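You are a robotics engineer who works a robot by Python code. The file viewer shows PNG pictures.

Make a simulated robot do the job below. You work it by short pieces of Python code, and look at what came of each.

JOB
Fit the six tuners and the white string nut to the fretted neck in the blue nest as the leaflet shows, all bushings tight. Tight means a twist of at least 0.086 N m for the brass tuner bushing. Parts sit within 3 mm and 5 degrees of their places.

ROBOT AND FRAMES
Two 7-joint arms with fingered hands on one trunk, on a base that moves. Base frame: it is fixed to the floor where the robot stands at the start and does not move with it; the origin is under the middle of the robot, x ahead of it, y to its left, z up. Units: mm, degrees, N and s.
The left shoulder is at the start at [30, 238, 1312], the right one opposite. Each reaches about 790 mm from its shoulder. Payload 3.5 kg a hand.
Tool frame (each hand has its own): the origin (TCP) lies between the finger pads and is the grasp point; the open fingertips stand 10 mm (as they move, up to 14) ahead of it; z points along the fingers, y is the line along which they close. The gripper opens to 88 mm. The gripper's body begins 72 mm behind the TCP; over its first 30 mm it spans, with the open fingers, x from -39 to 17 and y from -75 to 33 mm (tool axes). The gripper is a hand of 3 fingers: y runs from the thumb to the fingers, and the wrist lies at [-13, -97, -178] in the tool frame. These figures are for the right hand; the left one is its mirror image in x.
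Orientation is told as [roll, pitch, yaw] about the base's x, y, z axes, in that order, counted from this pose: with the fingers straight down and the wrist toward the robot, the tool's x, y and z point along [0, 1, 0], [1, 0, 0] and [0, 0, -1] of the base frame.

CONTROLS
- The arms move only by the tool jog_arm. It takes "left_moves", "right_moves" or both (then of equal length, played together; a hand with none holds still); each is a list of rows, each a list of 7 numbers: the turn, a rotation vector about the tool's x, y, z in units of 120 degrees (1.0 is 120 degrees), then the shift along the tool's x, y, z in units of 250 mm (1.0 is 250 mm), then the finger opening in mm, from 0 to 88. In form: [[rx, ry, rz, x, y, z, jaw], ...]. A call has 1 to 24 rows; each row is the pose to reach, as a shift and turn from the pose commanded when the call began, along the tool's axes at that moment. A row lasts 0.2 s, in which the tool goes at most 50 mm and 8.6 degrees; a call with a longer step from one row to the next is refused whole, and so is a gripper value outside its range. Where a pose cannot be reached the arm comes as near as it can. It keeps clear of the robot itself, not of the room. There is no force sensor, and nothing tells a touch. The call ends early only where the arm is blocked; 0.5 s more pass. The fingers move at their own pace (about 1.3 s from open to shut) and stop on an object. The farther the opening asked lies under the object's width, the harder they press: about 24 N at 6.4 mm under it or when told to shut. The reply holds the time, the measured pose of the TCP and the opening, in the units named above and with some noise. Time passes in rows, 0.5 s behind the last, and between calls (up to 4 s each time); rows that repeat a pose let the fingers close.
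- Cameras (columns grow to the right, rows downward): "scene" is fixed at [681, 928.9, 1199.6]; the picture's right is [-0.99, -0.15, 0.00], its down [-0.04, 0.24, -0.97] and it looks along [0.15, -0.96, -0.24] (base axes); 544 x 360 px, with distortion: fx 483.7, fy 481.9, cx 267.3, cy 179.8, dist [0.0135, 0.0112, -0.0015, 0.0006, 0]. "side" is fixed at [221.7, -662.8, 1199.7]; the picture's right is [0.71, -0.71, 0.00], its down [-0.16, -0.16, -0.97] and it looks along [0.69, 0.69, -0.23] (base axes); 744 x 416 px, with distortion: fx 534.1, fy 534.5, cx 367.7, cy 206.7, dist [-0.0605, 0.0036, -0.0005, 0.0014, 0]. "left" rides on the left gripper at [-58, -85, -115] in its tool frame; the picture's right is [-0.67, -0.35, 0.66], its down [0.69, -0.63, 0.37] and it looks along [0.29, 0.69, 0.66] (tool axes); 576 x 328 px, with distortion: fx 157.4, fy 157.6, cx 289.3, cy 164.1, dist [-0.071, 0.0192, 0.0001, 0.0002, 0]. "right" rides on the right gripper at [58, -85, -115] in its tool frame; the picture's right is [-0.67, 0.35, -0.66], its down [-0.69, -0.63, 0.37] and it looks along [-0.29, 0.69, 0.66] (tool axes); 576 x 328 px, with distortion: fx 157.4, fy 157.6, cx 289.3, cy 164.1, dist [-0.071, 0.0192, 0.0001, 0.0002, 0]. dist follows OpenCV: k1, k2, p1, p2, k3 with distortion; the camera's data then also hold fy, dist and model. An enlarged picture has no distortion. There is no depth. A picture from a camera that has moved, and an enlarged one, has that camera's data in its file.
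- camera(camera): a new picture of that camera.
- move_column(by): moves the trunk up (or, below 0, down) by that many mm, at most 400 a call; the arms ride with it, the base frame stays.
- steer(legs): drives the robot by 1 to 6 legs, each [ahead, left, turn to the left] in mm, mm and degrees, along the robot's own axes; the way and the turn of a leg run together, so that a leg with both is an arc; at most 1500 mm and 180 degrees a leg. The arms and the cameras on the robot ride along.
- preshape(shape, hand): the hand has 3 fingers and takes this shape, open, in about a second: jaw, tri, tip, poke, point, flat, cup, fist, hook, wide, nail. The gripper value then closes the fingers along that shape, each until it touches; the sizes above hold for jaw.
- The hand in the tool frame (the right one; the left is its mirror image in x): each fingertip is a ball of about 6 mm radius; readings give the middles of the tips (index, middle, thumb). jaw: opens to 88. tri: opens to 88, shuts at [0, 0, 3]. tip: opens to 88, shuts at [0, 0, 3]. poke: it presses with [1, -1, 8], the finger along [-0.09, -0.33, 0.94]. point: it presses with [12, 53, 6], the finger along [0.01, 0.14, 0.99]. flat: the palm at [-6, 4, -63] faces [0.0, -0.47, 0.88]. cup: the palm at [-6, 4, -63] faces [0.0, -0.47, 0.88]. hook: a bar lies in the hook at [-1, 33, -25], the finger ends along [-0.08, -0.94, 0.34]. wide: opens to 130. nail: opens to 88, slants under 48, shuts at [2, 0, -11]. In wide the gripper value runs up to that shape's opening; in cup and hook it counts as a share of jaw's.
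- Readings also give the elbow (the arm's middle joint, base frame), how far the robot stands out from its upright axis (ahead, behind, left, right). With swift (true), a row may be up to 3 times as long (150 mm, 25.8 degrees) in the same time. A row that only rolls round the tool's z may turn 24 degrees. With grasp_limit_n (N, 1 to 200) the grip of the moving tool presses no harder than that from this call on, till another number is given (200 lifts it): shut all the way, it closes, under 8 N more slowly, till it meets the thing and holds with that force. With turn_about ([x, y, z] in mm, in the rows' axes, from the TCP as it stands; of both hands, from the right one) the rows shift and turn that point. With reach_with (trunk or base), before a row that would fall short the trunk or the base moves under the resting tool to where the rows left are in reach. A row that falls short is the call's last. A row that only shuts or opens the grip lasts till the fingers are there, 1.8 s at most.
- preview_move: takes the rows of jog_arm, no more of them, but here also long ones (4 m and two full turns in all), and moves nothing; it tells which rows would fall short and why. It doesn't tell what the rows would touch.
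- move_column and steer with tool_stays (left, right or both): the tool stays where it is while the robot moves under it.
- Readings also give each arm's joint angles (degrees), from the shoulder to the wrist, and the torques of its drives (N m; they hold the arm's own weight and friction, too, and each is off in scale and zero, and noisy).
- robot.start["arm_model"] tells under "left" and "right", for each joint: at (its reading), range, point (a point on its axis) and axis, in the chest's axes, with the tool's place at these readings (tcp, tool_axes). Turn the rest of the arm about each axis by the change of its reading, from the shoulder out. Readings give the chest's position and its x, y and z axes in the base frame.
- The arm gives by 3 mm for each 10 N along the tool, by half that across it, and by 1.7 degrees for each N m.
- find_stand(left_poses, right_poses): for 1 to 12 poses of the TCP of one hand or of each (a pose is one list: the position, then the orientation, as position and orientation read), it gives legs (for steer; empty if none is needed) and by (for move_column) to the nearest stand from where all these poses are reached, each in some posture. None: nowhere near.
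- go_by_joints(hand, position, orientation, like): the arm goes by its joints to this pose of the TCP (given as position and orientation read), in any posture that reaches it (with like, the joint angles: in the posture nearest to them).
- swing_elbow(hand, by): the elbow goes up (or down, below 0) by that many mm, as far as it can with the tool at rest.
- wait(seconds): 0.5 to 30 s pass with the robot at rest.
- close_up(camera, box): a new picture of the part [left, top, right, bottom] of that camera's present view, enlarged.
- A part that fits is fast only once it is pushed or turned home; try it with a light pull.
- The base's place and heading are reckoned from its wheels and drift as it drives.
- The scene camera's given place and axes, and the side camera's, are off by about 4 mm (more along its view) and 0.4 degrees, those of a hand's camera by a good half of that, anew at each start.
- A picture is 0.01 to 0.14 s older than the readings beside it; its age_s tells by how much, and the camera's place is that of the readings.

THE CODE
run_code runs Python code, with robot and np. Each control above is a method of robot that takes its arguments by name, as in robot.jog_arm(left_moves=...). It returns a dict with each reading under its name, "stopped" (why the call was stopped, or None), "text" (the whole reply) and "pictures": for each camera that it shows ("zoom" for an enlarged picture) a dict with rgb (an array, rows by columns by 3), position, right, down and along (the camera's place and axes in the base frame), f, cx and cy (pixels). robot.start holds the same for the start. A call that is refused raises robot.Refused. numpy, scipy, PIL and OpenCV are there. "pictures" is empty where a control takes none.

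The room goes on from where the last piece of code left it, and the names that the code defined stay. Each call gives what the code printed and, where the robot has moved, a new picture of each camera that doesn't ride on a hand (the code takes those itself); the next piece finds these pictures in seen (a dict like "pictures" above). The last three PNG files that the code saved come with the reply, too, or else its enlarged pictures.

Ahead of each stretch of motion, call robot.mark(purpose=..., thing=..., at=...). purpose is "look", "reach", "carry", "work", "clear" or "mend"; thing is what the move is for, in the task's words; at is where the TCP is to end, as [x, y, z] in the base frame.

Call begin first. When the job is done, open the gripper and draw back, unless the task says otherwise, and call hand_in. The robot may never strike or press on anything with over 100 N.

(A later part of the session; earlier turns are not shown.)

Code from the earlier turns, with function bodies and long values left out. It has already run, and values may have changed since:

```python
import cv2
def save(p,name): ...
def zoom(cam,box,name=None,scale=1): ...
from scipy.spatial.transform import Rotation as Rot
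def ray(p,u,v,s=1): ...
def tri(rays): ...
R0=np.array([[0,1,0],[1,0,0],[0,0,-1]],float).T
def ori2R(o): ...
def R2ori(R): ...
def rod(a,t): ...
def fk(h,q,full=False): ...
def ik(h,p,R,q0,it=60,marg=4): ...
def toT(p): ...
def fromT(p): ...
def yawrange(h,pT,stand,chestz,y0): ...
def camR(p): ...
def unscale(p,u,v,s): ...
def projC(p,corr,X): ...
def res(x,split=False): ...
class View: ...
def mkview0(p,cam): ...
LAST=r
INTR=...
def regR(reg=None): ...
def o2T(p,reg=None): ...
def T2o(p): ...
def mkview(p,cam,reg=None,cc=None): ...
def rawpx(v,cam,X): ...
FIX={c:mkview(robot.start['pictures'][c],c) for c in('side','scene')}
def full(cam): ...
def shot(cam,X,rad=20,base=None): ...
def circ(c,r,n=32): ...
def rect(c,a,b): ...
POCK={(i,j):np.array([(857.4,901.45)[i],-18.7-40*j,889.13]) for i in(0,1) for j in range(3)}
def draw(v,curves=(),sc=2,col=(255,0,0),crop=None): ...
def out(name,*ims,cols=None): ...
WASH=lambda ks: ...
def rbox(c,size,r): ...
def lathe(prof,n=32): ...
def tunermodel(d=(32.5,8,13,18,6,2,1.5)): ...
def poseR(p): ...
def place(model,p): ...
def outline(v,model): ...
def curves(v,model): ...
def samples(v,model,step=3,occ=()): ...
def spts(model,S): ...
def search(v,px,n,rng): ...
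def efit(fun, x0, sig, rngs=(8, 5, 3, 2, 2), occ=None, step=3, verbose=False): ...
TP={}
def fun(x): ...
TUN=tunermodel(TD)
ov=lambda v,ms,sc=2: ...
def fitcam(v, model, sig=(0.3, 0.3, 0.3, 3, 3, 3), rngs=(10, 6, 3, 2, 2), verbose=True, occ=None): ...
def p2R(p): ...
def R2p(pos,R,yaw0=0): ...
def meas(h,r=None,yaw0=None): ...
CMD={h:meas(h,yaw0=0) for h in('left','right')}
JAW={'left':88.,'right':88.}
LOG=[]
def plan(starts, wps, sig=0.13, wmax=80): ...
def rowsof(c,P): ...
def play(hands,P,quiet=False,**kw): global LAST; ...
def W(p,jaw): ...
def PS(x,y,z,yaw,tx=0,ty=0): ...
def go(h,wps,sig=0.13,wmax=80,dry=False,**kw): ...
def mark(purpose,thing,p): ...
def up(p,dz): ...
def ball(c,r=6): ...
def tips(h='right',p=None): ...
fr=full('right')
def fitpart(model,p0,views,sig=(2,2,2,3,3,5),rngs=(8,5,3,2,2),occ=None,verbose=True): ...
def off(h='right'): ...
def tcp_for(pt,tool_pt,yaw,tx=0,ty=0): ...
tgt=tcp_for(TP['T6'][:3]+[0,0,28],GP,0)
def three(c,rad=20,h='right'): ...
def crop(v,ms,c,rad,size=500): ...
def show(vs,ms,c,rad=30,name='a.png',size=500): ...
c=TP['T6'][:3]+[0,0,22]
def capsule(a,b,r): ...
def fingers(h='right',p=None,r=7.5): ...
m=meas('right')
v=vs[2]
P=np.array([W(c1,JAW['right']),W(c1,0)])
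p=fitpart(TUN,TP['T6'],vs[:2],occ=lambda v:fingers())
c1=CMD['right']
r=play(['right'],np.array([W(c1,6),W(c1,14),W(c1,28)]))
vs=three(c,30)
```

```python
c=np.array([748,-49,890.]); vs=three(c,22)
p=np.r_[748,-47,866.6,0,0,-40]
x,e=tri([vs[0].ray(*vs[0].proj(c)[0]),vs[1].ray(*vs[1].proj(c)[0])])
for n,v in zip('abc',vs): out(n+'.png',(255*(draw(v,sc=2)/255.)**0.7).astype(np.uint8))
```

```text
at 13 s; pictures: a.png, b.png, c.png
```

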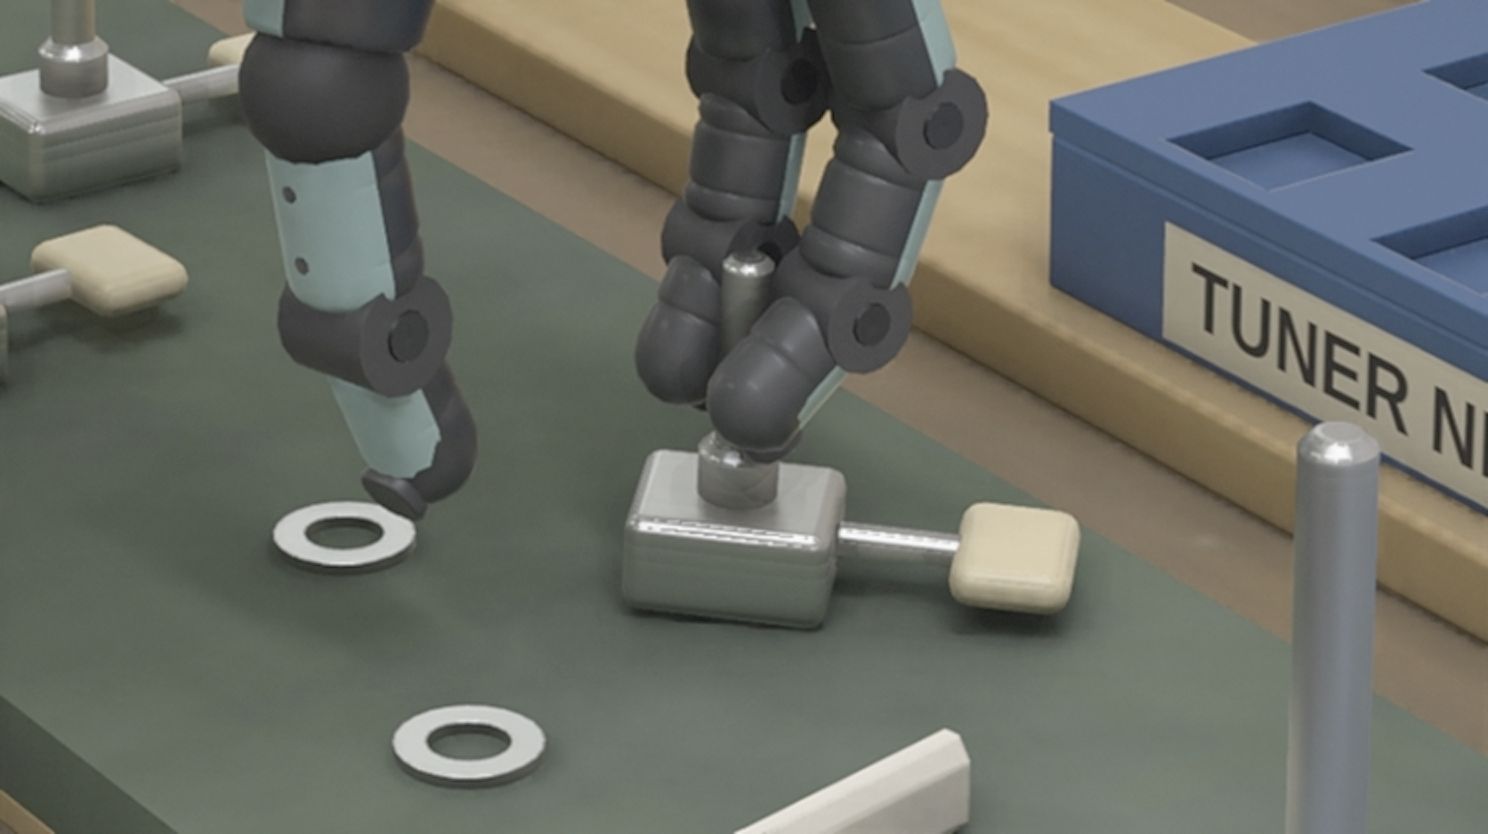

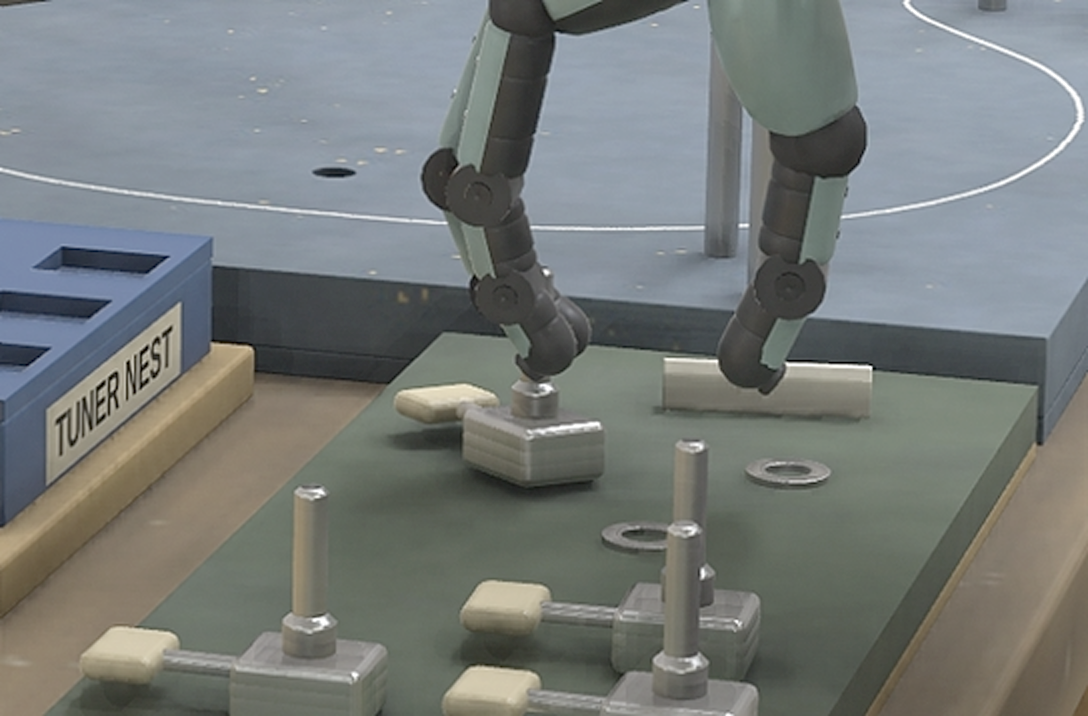

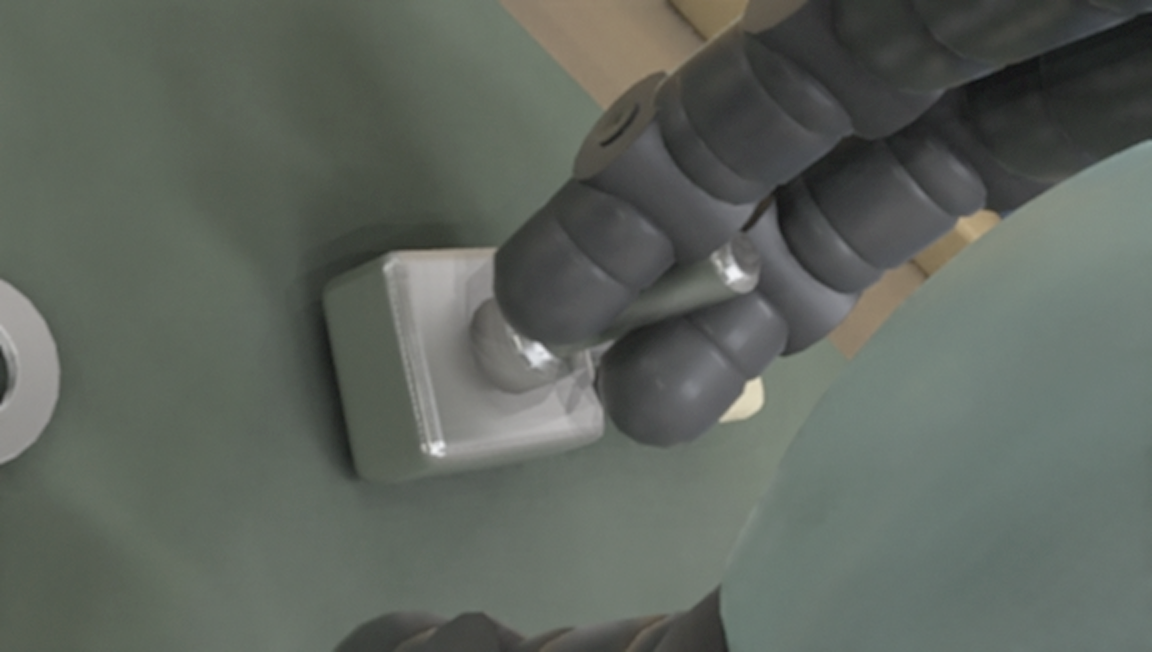

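```python
top,e=tri([vs[0].ray(748,261,2),vs[2].ray(741,256,2)]); print(top,e)
col,e=tri([vs[0].ray(737,488,2),vs[1].ray(534,411,2)]); print(col,e)
b,e=tri([vs[0].ray(1016,553,2),vs[1].ray(446,401,2)]); print(b,e)
ax=(top-col)/np.linalg.norm(top-col); d=b-col
p=np.r_[col-12*ax,np.degrees(-ax[1]),np.degrees(ax[0]),np.degrees(np.arctan2(d[1],d[0]))]
p=fitpart(TUN,p,vs[:2],sig=(2,2,1,3,3,5),rngs=(5,3,2,2)); print(p)
i1=tri([vs[0].ray(686,353,2),vs[2].ray(563,277,2),vs[1].ray(549,347,2)]); i2=tri([vs[0].ray(757,401,2),vs[2].ray(662,382,2)]); print(i1,i2)
ax=poseR(p)[:,2]
for t in(i1[0],i2[0]): d=t-p[:3]; print(d-ax*(d@ax),np.linalg.norm(d-ax*(d@ax)),d@ax)
show(vs,[place(TUN,p),[ball(i1[0],5.7),ball(i2[0],5.7)]],c,32)
```

```text
[747.61 -50.08 909.81] [np.float64(0.07942752962766292), np.float64(0.07942752962761049)]
[748.83 -46.82 880.11] [np.float64(0.17872364182893968), np.float64(0.17872364182894432)]
[772.86 -69.15 874.11] [np.float64(0.019428387623600545), np.float64(0.01942838762358324)]
n 396 inl 0.72 sd [0.13 0.14 0.08 0.33 0.29 0.37]
[748.72 -45.9  867.54   3.65   0.35 -43.64]
(array([744.75, -42.36, 895.7 ]), [np.float64(0.6490109471460419), np.float64(0.6510006206833446), np.float64(0.7227286350506316)]) (array([744.26, -56.49, 895.46]), [np.float64(0.2365888942365537), np.float64(0.23658889423664795)])
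[-4.13  5.31  0.36] 6.73981339386469 27.852708962090944
[-4.63 -8.78 -0.53] 9.938823543343542 28.509953132889304
at 13 s; pictures: a.png
```

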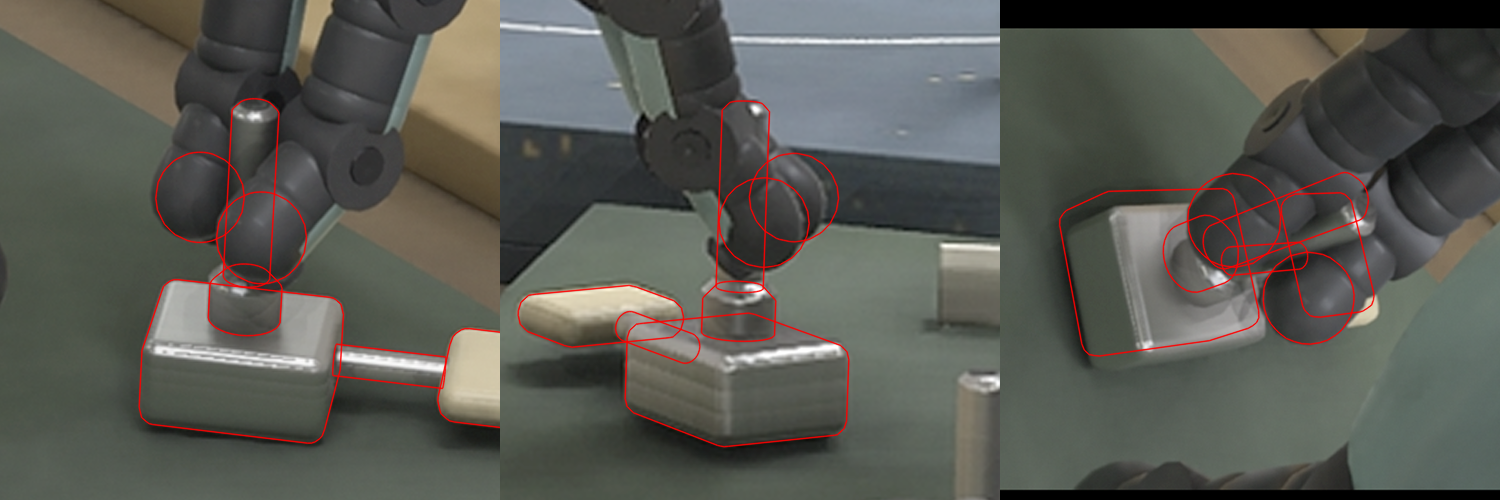

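```python
mark('mend','tuner',up(meas('right'),7))
r=go('right',[(up(CMD['right'],7),28,20)])
print(r['right_fingertips'])
vs=three(c,26)
p2=fitpart(TUN,p,vs[:2],sig=(2,2,5,3,3,5),rngs=(12,8,5,3,2,2)); print(p2)
show(vs,[place(TUN,p2),tips()],c,32)
```

```text
t 13.7 right cmd [728.82 -47.3  902.87   0.     0.     0.  ] meas-cmd [-0.68  1.3   2.13  0.1  -0.1   0.1 ] open 27.7 elbow [ 350. -124. 1055.] q [-20.  31.  -4. 127.  40. -77.  39.]
[[4.8, 20.1, 2.9], [-9.4, 19.9, 3.6], [0.1, -21.7, 2.4]]
n 386 inl 0.23 sd [0.26 0.25 0.18 0.49 0.59 0.77]
[748.01 -46.48 866.39   0.59   1.34 -49.07]
at 14 s; pictures: scene, side, a.png
```

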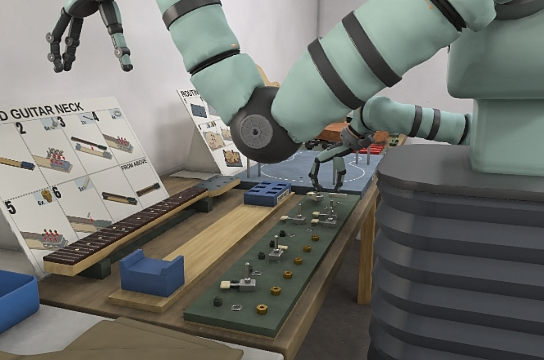

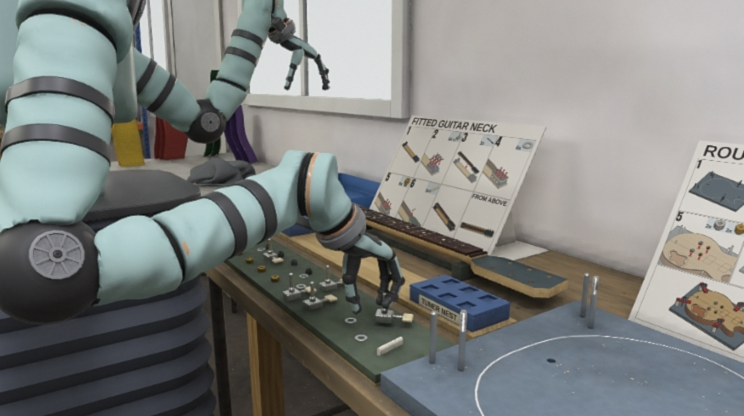

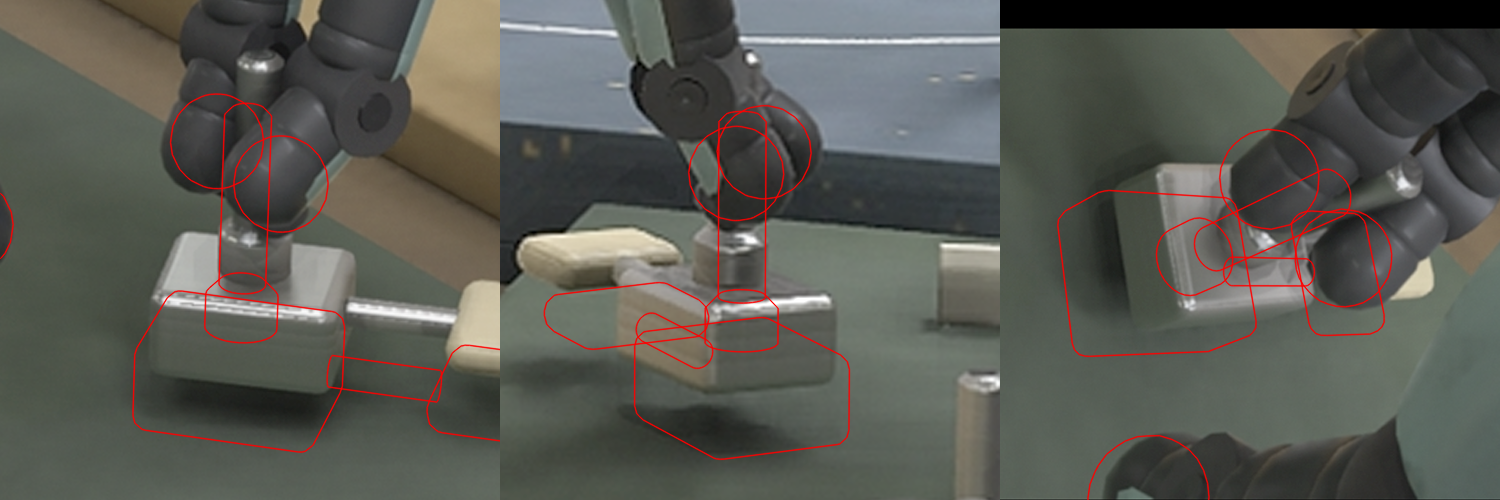

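```python
p2=fitpart(TUN,p+[1.5,0,7,0,0,0],vs[:2],sig=(2,2,2,3,3,5),rngs=(8,5,3,2,2)); print(p2)
s0=FIX['side'];c0=FIX['scene']
def rawray(cam,u,v):
    fx,fy,cx,cy,d,w,h=INTR[cam]; q=cv2.undistortPoints(np.array([[[u,v]]],float),np.array([[fx,0,cx],[0,fy,cy],[0,0,1]]),np.array(d,float))[0,0]
    dd=FIX[cam].R@np.r_[q,1]; return FIX[cam].o,dd/np.linalg.norm(dd)
for a,b in [((433,313),(338,164)),((464,311),(335,158)),((586,274),(259,158)),((595,277),(275,140))]: print('pin',tri([rawray('side',*a),rawray('scene',*b)]))
m=meas('right'); INH=(p2R(m).T@(p2[:3]-m[:3]),p2R(m).T@poseR(p2)); print(INH[0])
def hand_for(pp,inh):
    R=poseR(pp)@inh[1].T; return R2p(pp[:3]-R@inh[0],R,pp[5])
pT=PS(755,-2,866.6,77)
hr=hand_for(pT,INH); print(hr)
print(go('right',[(up(hr,7),28,100)],dry=True))
def leftpose(pT,roll=45,h=7.5):
    u=np.array([np.cos(np.radians(pT[5])),np.sin(np.radians(pT[5])),0]); ax=np.cross([0,0,1],u)*roll
    return tcp_for(pT[:3]+[0,0,h],[0,0,3],pT[5]-90,ax[0],ax[1])
hl=leftpose(pT); print(hl)
print(go('left',[(hl-np.r_[60*p2R(hl)[:,2],0,0,0],36,200),(hl,36,100)],dry=True))
```

```text
n 391 inl 0.70 sd [0.14 0.15 0.09 0.33 0.29 0.37]
[750.25 -46.43 874.13   3.04  -0.68 -46.13]
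pin (array([ 728.91, -173.13,  938.09]), [np.float64(0.2760349360749385), np.float64(0.2760349360746789)])
pin (array([ 744.87, -206.61,  947.75]), [np.float64(1.0096650266999878), np.float64(1.0096650266996503)])
pin (array([ 965.09, -211.92,  939.63]), [np.float64(8.730660072943147), np.float64(8.730660072943257)])
pin (array([ 926.03, -253.84,  972.05]), [np.float64(6.8261954179801325), np.float64(6.82619541798011)])
[-0.52 22.05 30.91]
[765.15 -21.34 897.67   1.12  -2.78 123.23]
every row is in reach
right fingertips at the last pose, as now bent (base frame): [[735.0, -148.0, 902.0], [748.0, -142.0, 904.0], [755.0, -184.0, 905.0]]
[755.48   0.07 876.22 -43.85  10.12 -13.  ]
every row is in reach
left fingertips at the last pose, as now bent (base frame): [[784.0, -167.0, 882.0], [789.0, -159.0, 871.0], [696.0, -123.0, 879.0]]
at 14 s; pictures: scene, side
```

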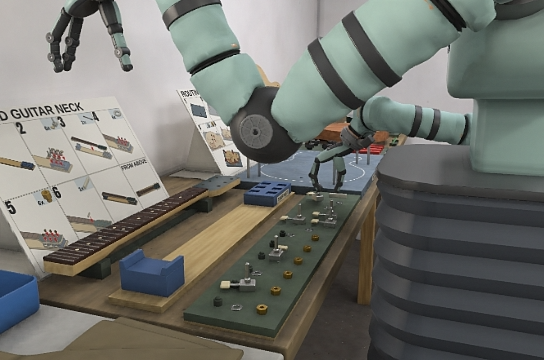

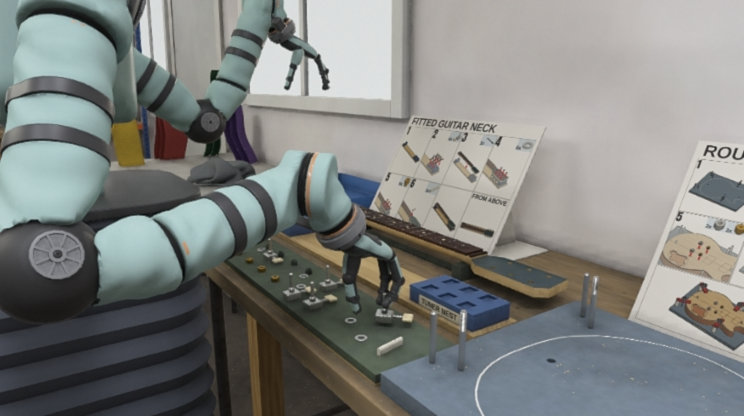

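```python
mark('mend','tuner',hr)
o=off(); o[3:]=0
r=go('right',[(up(hr-o,7),28,60),(up(hr-o,2),28,30)],wmax=40)
print(r['right_fingertips'])
r=robot.preshape(shape='tip',hand='left'); LAST=r; JAW['left']=88.; print(r['left_fingertips'],r['left_opening'],meas('left')-CMD['left'])
def inhand(inh,h='right',yaw0=0):
    m=meas(h); R=p2R(m); return R2p(m[:3]+R@inh[0],R@inh[1]@R0,yaw0)
pp=inhand(INH); c=pp[:3]+[0,0,20]; vs=three(c,26)
p2=fitpart(TUN,pp,vs[:2],sig=(2,2,2,3,3,5),occ=lambda v:fingers()); print(pp,p2)
show(vs,[place(TUN,p2),tips()],c,36)
```

```text
t 17.8 right cmd [765.83 -22.64 897.54   1.12  -2.78 123.23] meas-cmd [-1.96  0.39  1.26  0.29  0.24 -0.23] open 29.5 elbow [ 556. -198. 1141.] q [  22.   53.  -34.   89.  125. -103.  -71.]
[[5.0, 19.6, 3.3], [-9.4, 19.9, 3.6], [0.1, -21.7, 2.4]]
[[-1.0, 49.5, 2.0], [6.8, -2.8, -37.1], [0.0, -50.2, 1.5]] 87.6 [-2.13 -2.15  1.1   0.1  -0.1   0.  ]
n 210 inl 0.63 sd [0.18 0.2  0.11 0.28 0.85 0.5 ]
[753.76  -2.83 867.88   0.41   0.08  76.58] [751.67  -1.87 867.85  -1.88   0.02  77.93]
at 19 s; pictures: scene, side, a.png
```

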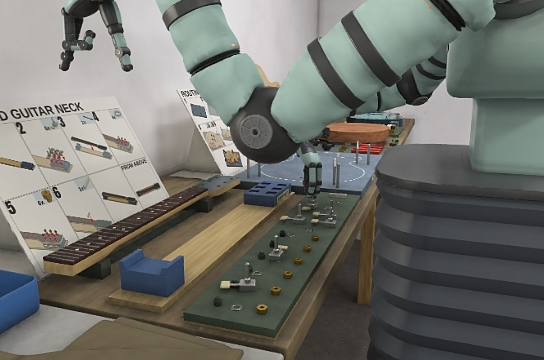

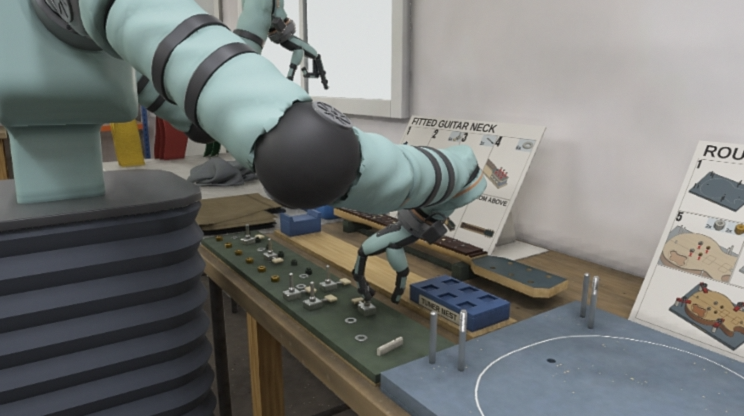

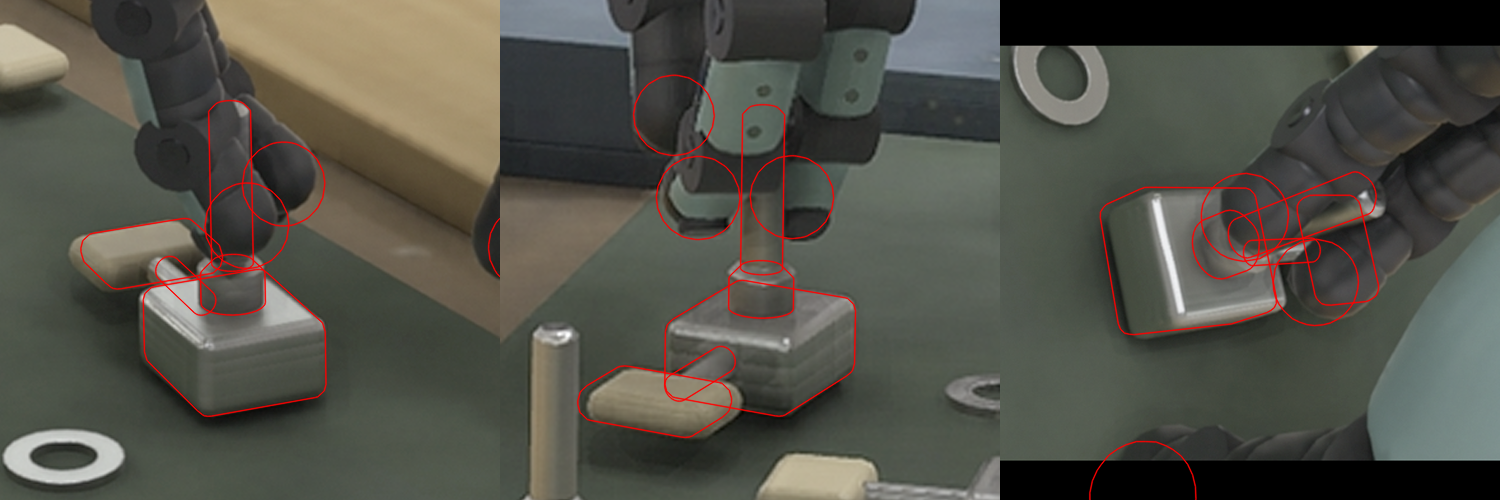

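```python
def back(p,d): q=np.array(p,float); q[:3]-=d*p2R(p)[:,2]; return q
pT=PS(751.7,-1.9,867,79); hl=leftpose(pT,45,8); ol=off('left'); ol[3:]=0
mark('mend','tuner',hl)
wps=[(back(hl-ol,170),44,200),(back(hl-ol,35),40,120)]
print(go('left',wps,dry=True))
r=go('left',wps)
print(r['left_fingertips'],'right',meas('right')-CMD['right'])
vs=three(c,40,'left')
show(vs,[place(TUN,p2),tips('left')],c,60)
```

```text
every row is in reach
left fingertips at the last pose, as now bent (base frame): [[795.0, -137.0, 904.0], [759.0, -86.0, 927.0], [703.0, -99.0, 903.0]]
t 23.9 left cmd [758.96  26.62 900.77 -44.17   8.59 -11.  ] meas-cmd [-0.8  -1.69  3.43  0.29 -0.06  0.  ] open 40.5 elbow [ 586.  448. 1049.] q [ 31.  -4. -65.  76.  12. -44. 100.]
[[0.3, 26.2, 4.5], [6.8, -3.1, -40.1], [-0.1, -27.4, 2.0]] right [-2.02  0.18  1.26  0.39  0.07 -0.43]
at 24 s; pictures: scene, side, a.png
```

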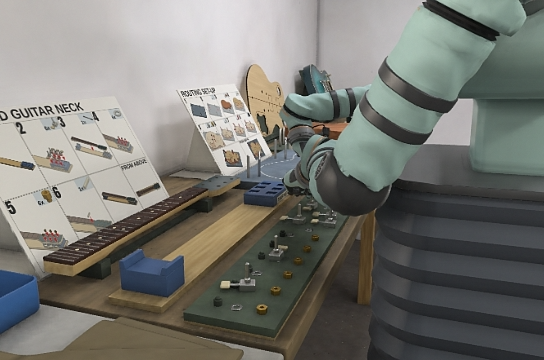

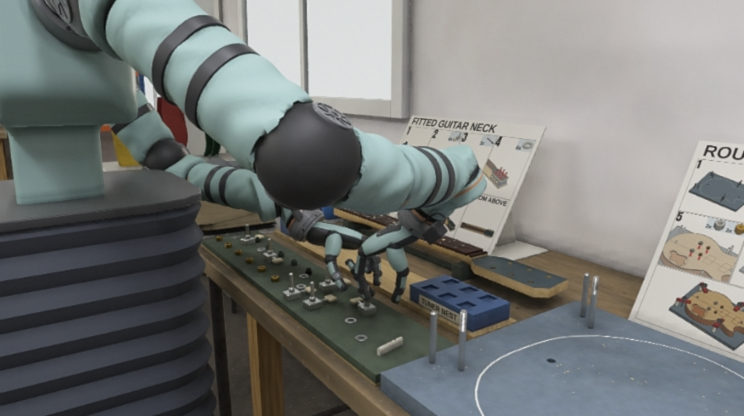

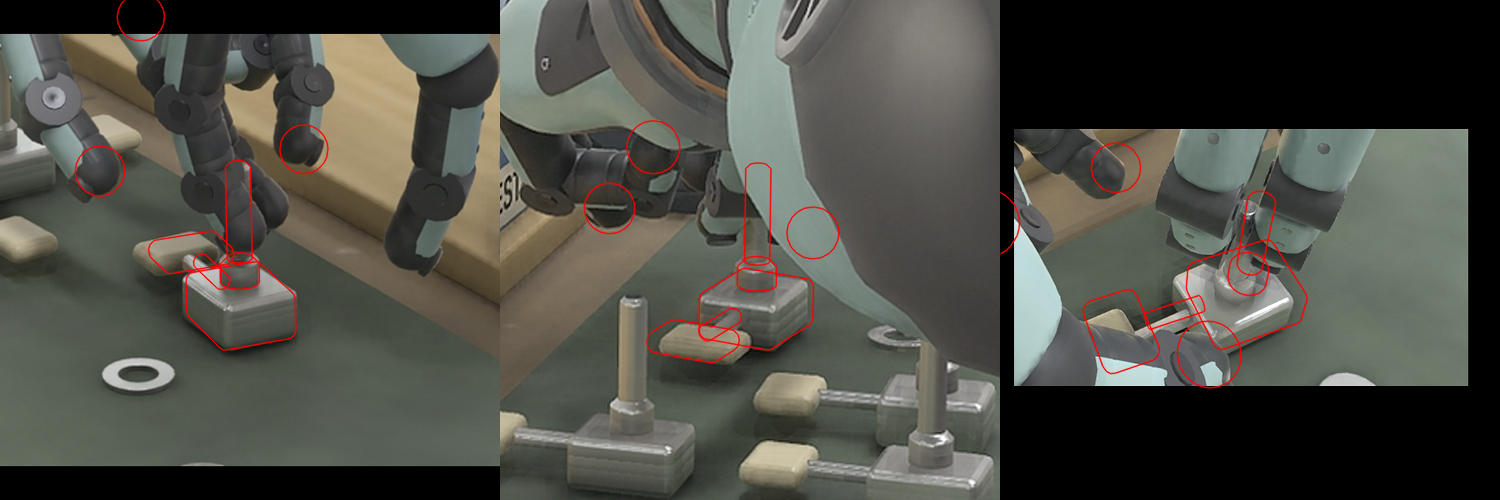

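```python
v2=[shot('side',c,24),shot('scene',c,24)]
p2=fitpart(TUN,p2+[0,0,0,0,0,5],v2,sig=(2,2,1,3,3,5),occ=lambda v:fingers()); print(p2)
pT=PS(p2[0],p2[1],867,p2[5]); hl=leftpose(pT,45,8.5); ol=off('left'); ol[3:]=0
r=go('left',[(hl-ol,32,40)])
print(hl,r['left_fingertips'])
vs=three(c,28,'left')
show(vs,[place(TUN,p2),tips('left')],c,40)
```

```text
n 229 inl 0.86 sd [0.14 0.17 0.1  0.2  0.61 0.3 ]
[752.02  -0.89 867.43  -1.09  -0.31  84.6 ]
t 25.7 left cmd [753.01   2.91 874.19 -44.8    4.24  -5.4 ] meas-cmd [-1.51 -0.87  3.31  0.11  0.07  0.04] open 33.6 elbow [ 590.  419. 1062.] q [ 34.  -9. -73.  66.  -1. -44. 122.]
[752.22   1.22 877.62 -44.8    4.24  -5.4 ] [[0.1, 21.2, 2.6], [6.8, -3.1, -40.1], [0.4, -22.8, 1.9]]
at 26 s; pictures: scene, side, a.png
```

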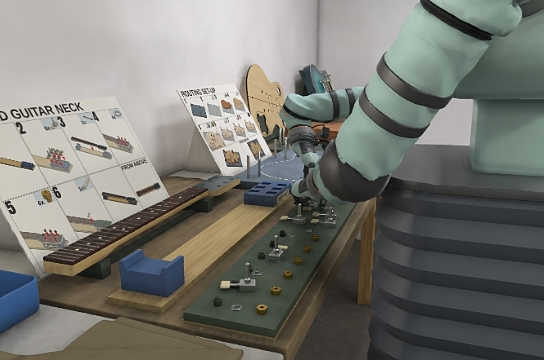

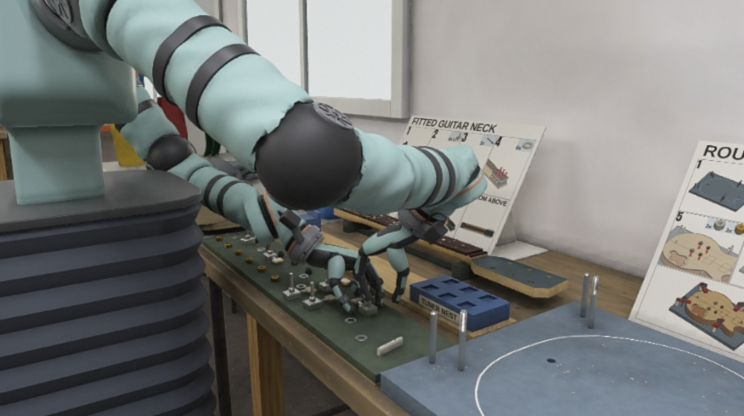

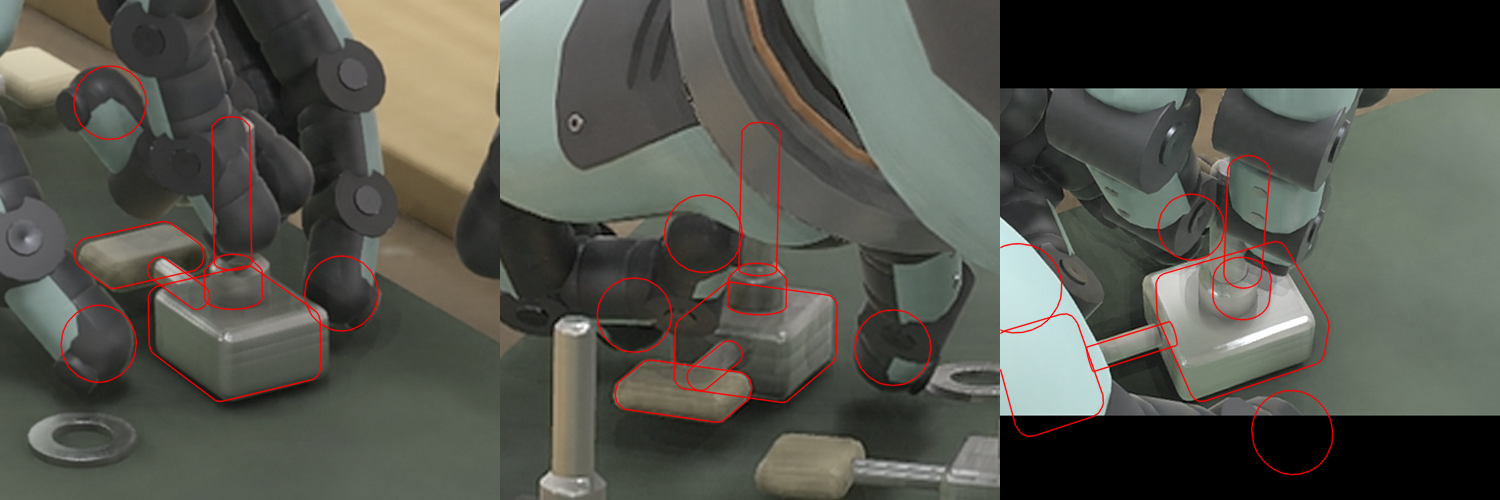

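```python
mark('mend','tuner',hl)
r=play(['left'],np.array([W(CMD['left'],0)]),grasp_limit_n=12); print(r['left_fingertips'])
if 15<r['left_opening']<25:
    mark('mend','tuner',up(meas('right'),30))
    r=go('right',[(up(CMD['right'],18),28,25),(up(CMD['right'],32),28,50)]); print(r['left_opening'])
vs=three(c,30,'left')
p3=fitpart(TUN,p2,vs[:2],sig=(2,2,1,3,3,5),occ=lambda v:fingers('left')); print(p3)
show(vs,[place(TUN,p3),tips('left')],c,40)
```

```text
t 27.3 left cmd [753.01   2.91 874.19 -44.8    4.24  -5.4 ] meas-cmd [-1.78 -1.03  3.51  0.11  0.07  0.04] open 17.6 elbow [ 590.  419. 1062.] q [ 34.  -9. -73.  66.  -1. -44. 122.]
[[0.1, 18.0, 2.5], [6.8, -3.1, -40.1], [0.0, -13.2, 3.1]]
t 29.4 right cmd [765.83 -22.64 929.54   1.12  -2.78 123.23] meas-cmd [-1.59 -0.45  1.76  0.48  0.12 -0.43] open 29.4 elbow [ 558. -208. 1158.] q [  23.   57.  -34.   94.  129. -104.  -67.]
18.2
n 210 inl 0.72 sd [0.24 0.25 0.13 0.24 0.45 0.42]
[752.46  -0.42 868.14  -0.06   0.85  84.76]
at 29 s; pictures: scene, side, a.png
```

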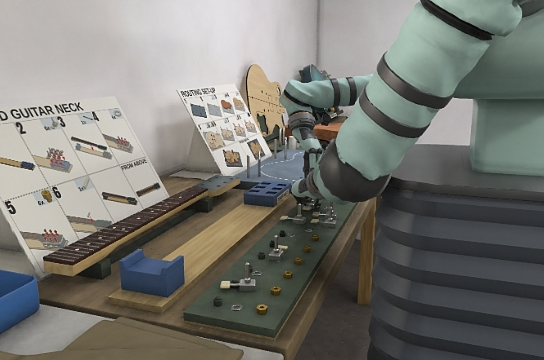

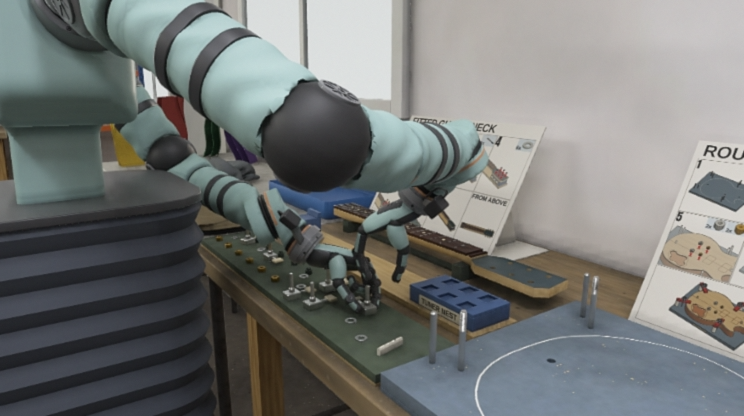

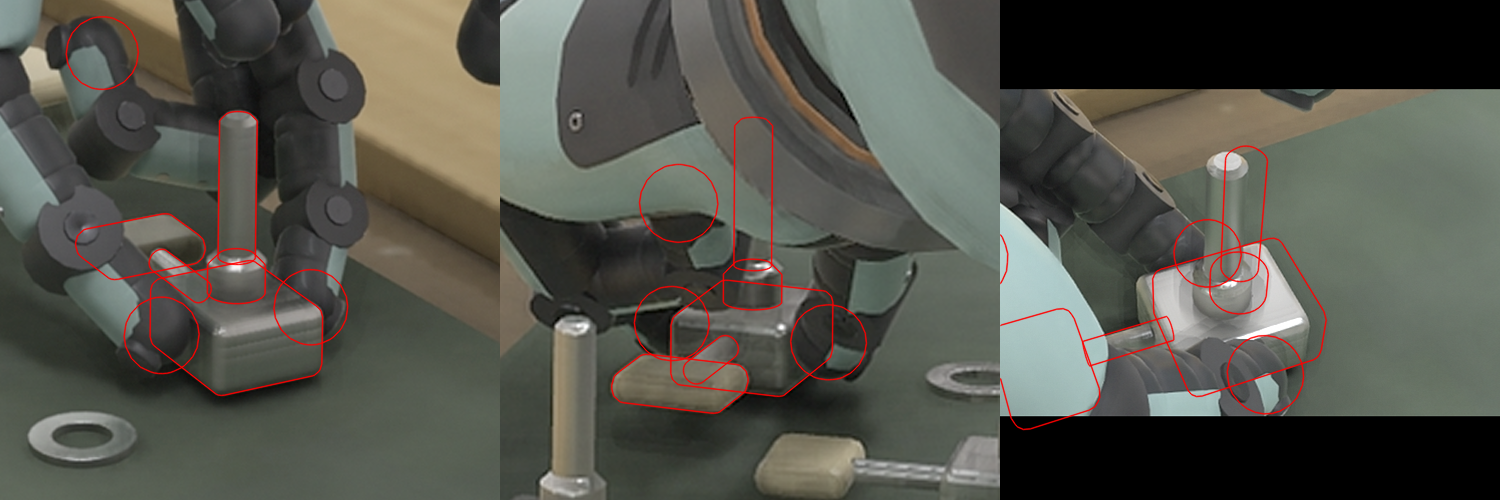

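```python
c1=up(CMD['left'],-1.2)
mark('clear','tuner',[927,520,1260])
r=play(['left'],np.array([W(c1,0),W(c1,36)]),quiet=True)
r=go('left',[(back(c1,45),40,90),(back(c1,170),50,200),(PS(927,520,1260,0),70,200)])
c=np.array([752,0,885.]); v2=[shot('side',c,24),shot('scene',c,24)]
p=fitpart(TUN,PS(752.4,-0.4,866.6,85),v2,sig=(2,2,0.2,0,0,5)); print(p); TP['T6']=p
show(v2,[place(TUN,p)],c,45)
```

```text
t 36.0 left cmd [ 927.  520. 1260.    0.    0.    0.] meas-cmd [-1.1  -1.19  4.3   0.   -0.1   0.  ] open 68.1 elbow [ 633.  733. 1378.] q [ 81.  75. -56. 107. 103. -94.  80.]
n 338 inl 0.77 sd [0.09 0.14 0.07 0.   0.   0.25]
[752.26  -1.17 866.64   0.     0.    85.11]
at 36 s; pictures: scene, side, a.png
```

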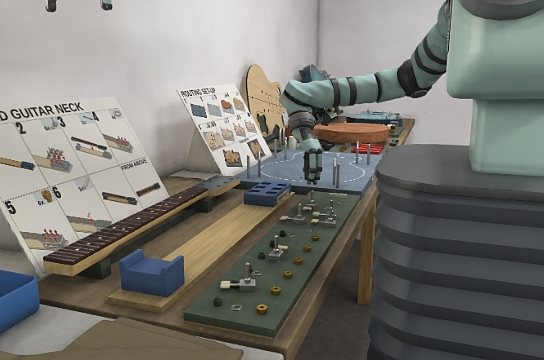

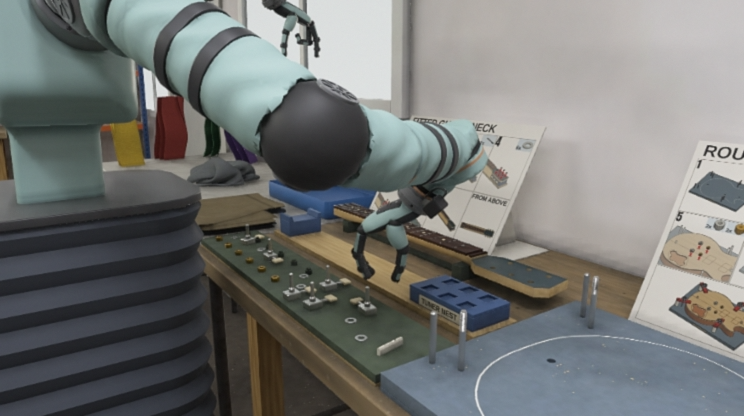

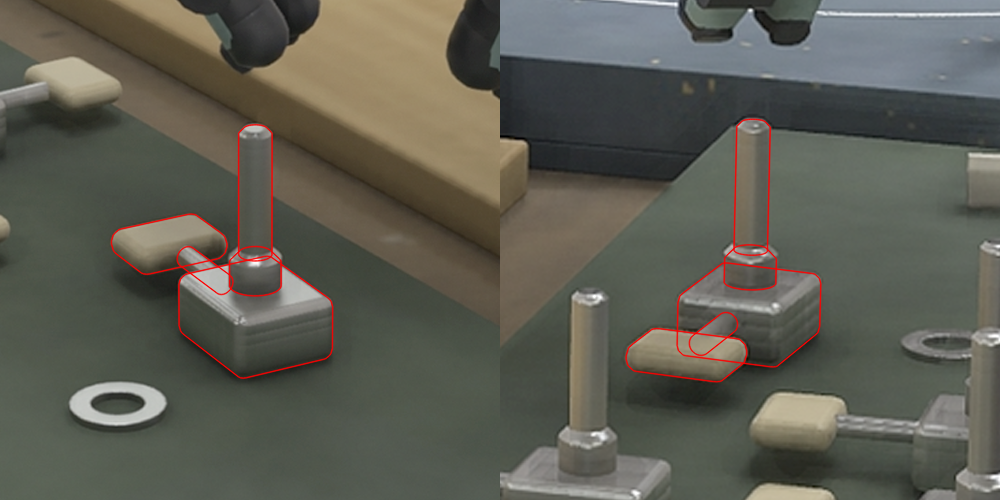

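```python
GB=[-2.1,-0.3,3.3]
def grasp_pose(k,dy): return tcp_for(TP[k][:3]+[0,0,9.5],GB,TP[k][5]+dy)
g=grasp_pose('T6',-90); o=np.array([-1.8,0.3,1.8,0,0,0])
for k,y in[((1,2),90),((0,2),-90),((0,0),90)]:
    print(k,go('right',[(PS(*POCK[k][:2],900,y),20,200)],dry=True).split('\n')[0])
mark('reach','tuner',g)
r=go('right',[(up(g-o,52),36,100),(up(g-o,22),34,80)],wmax=70)
c=TP['T6'][:3]+[0,0,20]; vs=three(c,30)
p=fitpart(TUN,TP['T6'],vs[:2],sig=(2,2,0.2,0,0,5),occ=lambda v:fingers()); print(p,r['right_fingertips'])
ph=fitpart(TUN,TP['T6'],vs[2:],sig=(2,2,0.01,0,0,1),occ=lambda v:fingers()); print(ph-p)
show(vs,[place(TUN,p),tips()],c,40)
```

```text
(1, 2) every row is in reach
(0, 2) every row is in reach
(0, 0) every row is in reach
Traceback (most recent call last):
  File "code37", line 8, in <module>
    r=go('right',[(up(g-o,52),36,100),(up(g-o,22),34,80)],wmax=70)
  File "code21", line 53, in go
    return play([h],P,**kw)
  File "code21", line 38, in play
    r=robot.jog_arm(**{h+'_moves':rowsof(CMD[h],Q[:,7*a:7*a+7]) for a,h in enumerate(hands)},**kw); LAST=r
Refused: row 2 steps farther than a row can; nothing moved
at 36 s; pictures: scene, side
```

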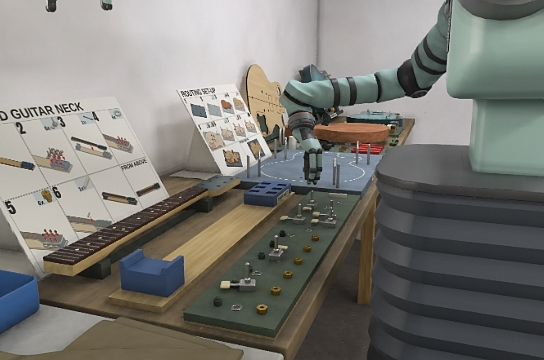

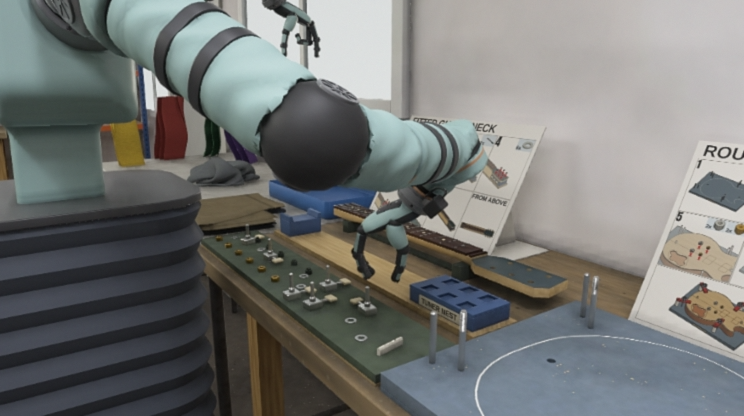

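```python
_go=go
def go(h,wps,sig=0.13,wmax=39.5,dry=False,**kw): return _go(h,wps,sig,wmax,dry,**kw)
r=go('right',[(up(g-o,52),36,100),(up(g-o,22),34,80)])
c=TP['T6'][:3]+[0,0,20]; vs=three(c,30)
p=fitpart(TUN,TP['T6'],vs[:2],sig=(2,2,0.2,0,0,5),occ=lambda v:fingers()); print(p,r['right_fingertips'])
ph=fitpart(TUN,TP['T6'],vs[2:],sig=(2,2,0.01,0,0,1),occ=lambda v:fingers()); print(ph-p)
show(vs,[place(TUN,p),tips()],c,40)
```

```text
t 40.4 right cmd [754.53   0.6  899.64   0.     0.    -4.89] meas-cmd [-1.5   0.93  1.86 -0.2   0.02 -0.41] open 35.5 elbow [ 396. -127. 1045.] q [-11.  31. -16. 126.  30. -85.  58.]
n 324 inl 0.73 sd [0.09 0.14 0.07 0.   0.   0.26]
[752.2   -1.14 866.65   0.     0.    85.06] [[5.0, 22.5, 2.3], [-9.7, 23.1, 2.2], [0.0, -24.8, 1.4]]
n 283 inl 0.89 sd [0.06 0.04 0.01 0.   0.   0.15]
[ 0.7  -1.82 -0.01  0.    0.    0.1 ]
at 40 s; pictures: scene, side, a.png
```

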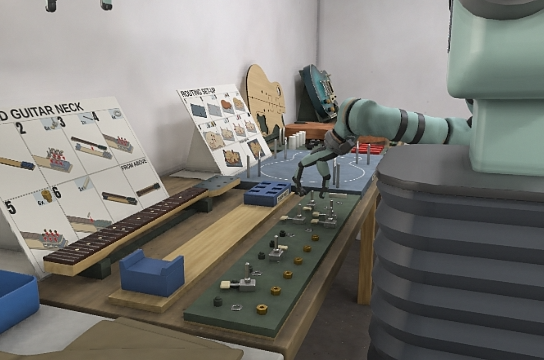

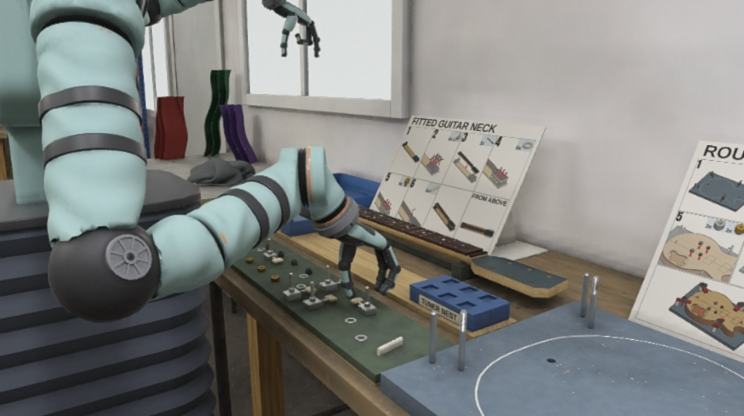

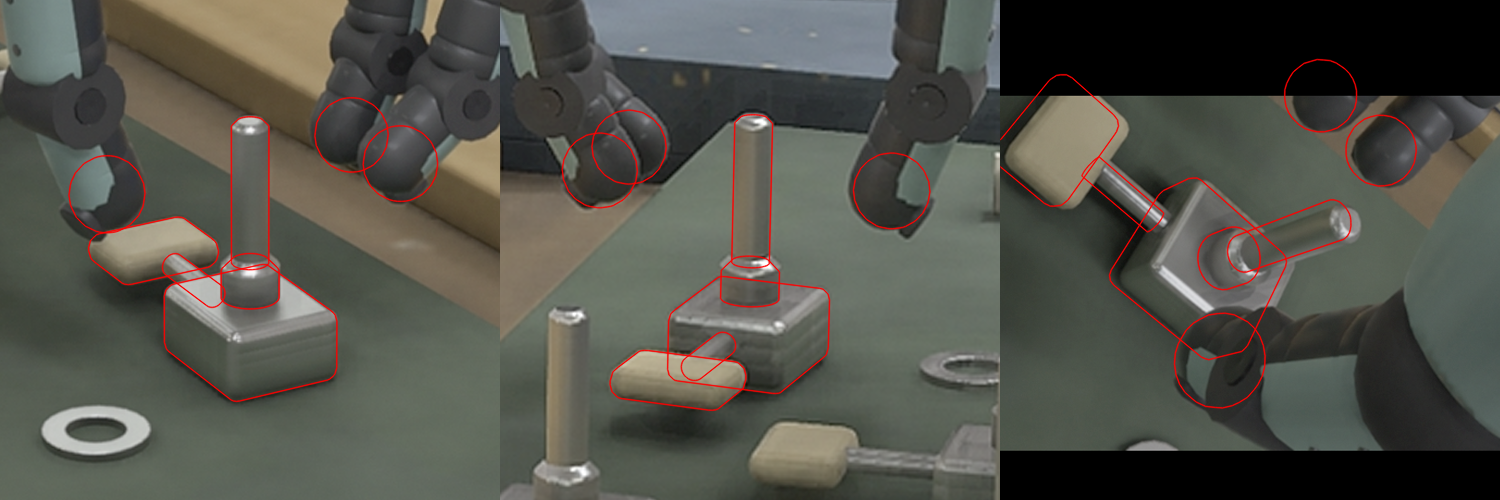

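```python
o=off(); o[3:5]=0; o[1]+=0.4
g=tcp_for(p[:3]+[0,0,9.5],[-2.2,-0.5,2.8],p[5]-90)
r=go('right',[(g-o,29,50)],quiet=True); print(meas('right')-g,r['right_fingertips'])
r=play(['right'],np.array([W(CMD['right'],0)]),grasp_limit_n=12); print(r['right_fingertips'])
c=TP['T6'][:3]+[0,0,18]; vs=three(c,28)
p1=fitpart(TUN,p,vs[:2],occ=lambda v:fingers()); print(p1)
show(vs,[place(TUN,p1),tips()],c,36)
```

```text
[-0.45 -1.13 -0.15  0.01  0.1   0.24] [[4.8, 19.6, 3.7], [-9.1, 20.0, 4.3], [-1.1, -21.3, 2.5]]
t 42.8 right cmd [754.39  -0.32 877.09   0.     0.    -4.53] meas-cmd [-2.01 -0.02  1.61 -0.09  0.11 -0.17] open 17.6 elbow [ 391. -123. 1042.] q [-12.  31. -18. 122.  27. -79.  56.]
[[4.7, 13.1, 3.4], [-9.0, 13.1, 2.1], [-0.5, -14.5, 1.5]]
n 207 inl 0.61 sd [0.25 0.26 0.12 0.33 0.55 0.47]
[750.42  -1.81 866.67   0.25  -0.36  84.47]
at 43 s; pictures: scene, side, a.png
```

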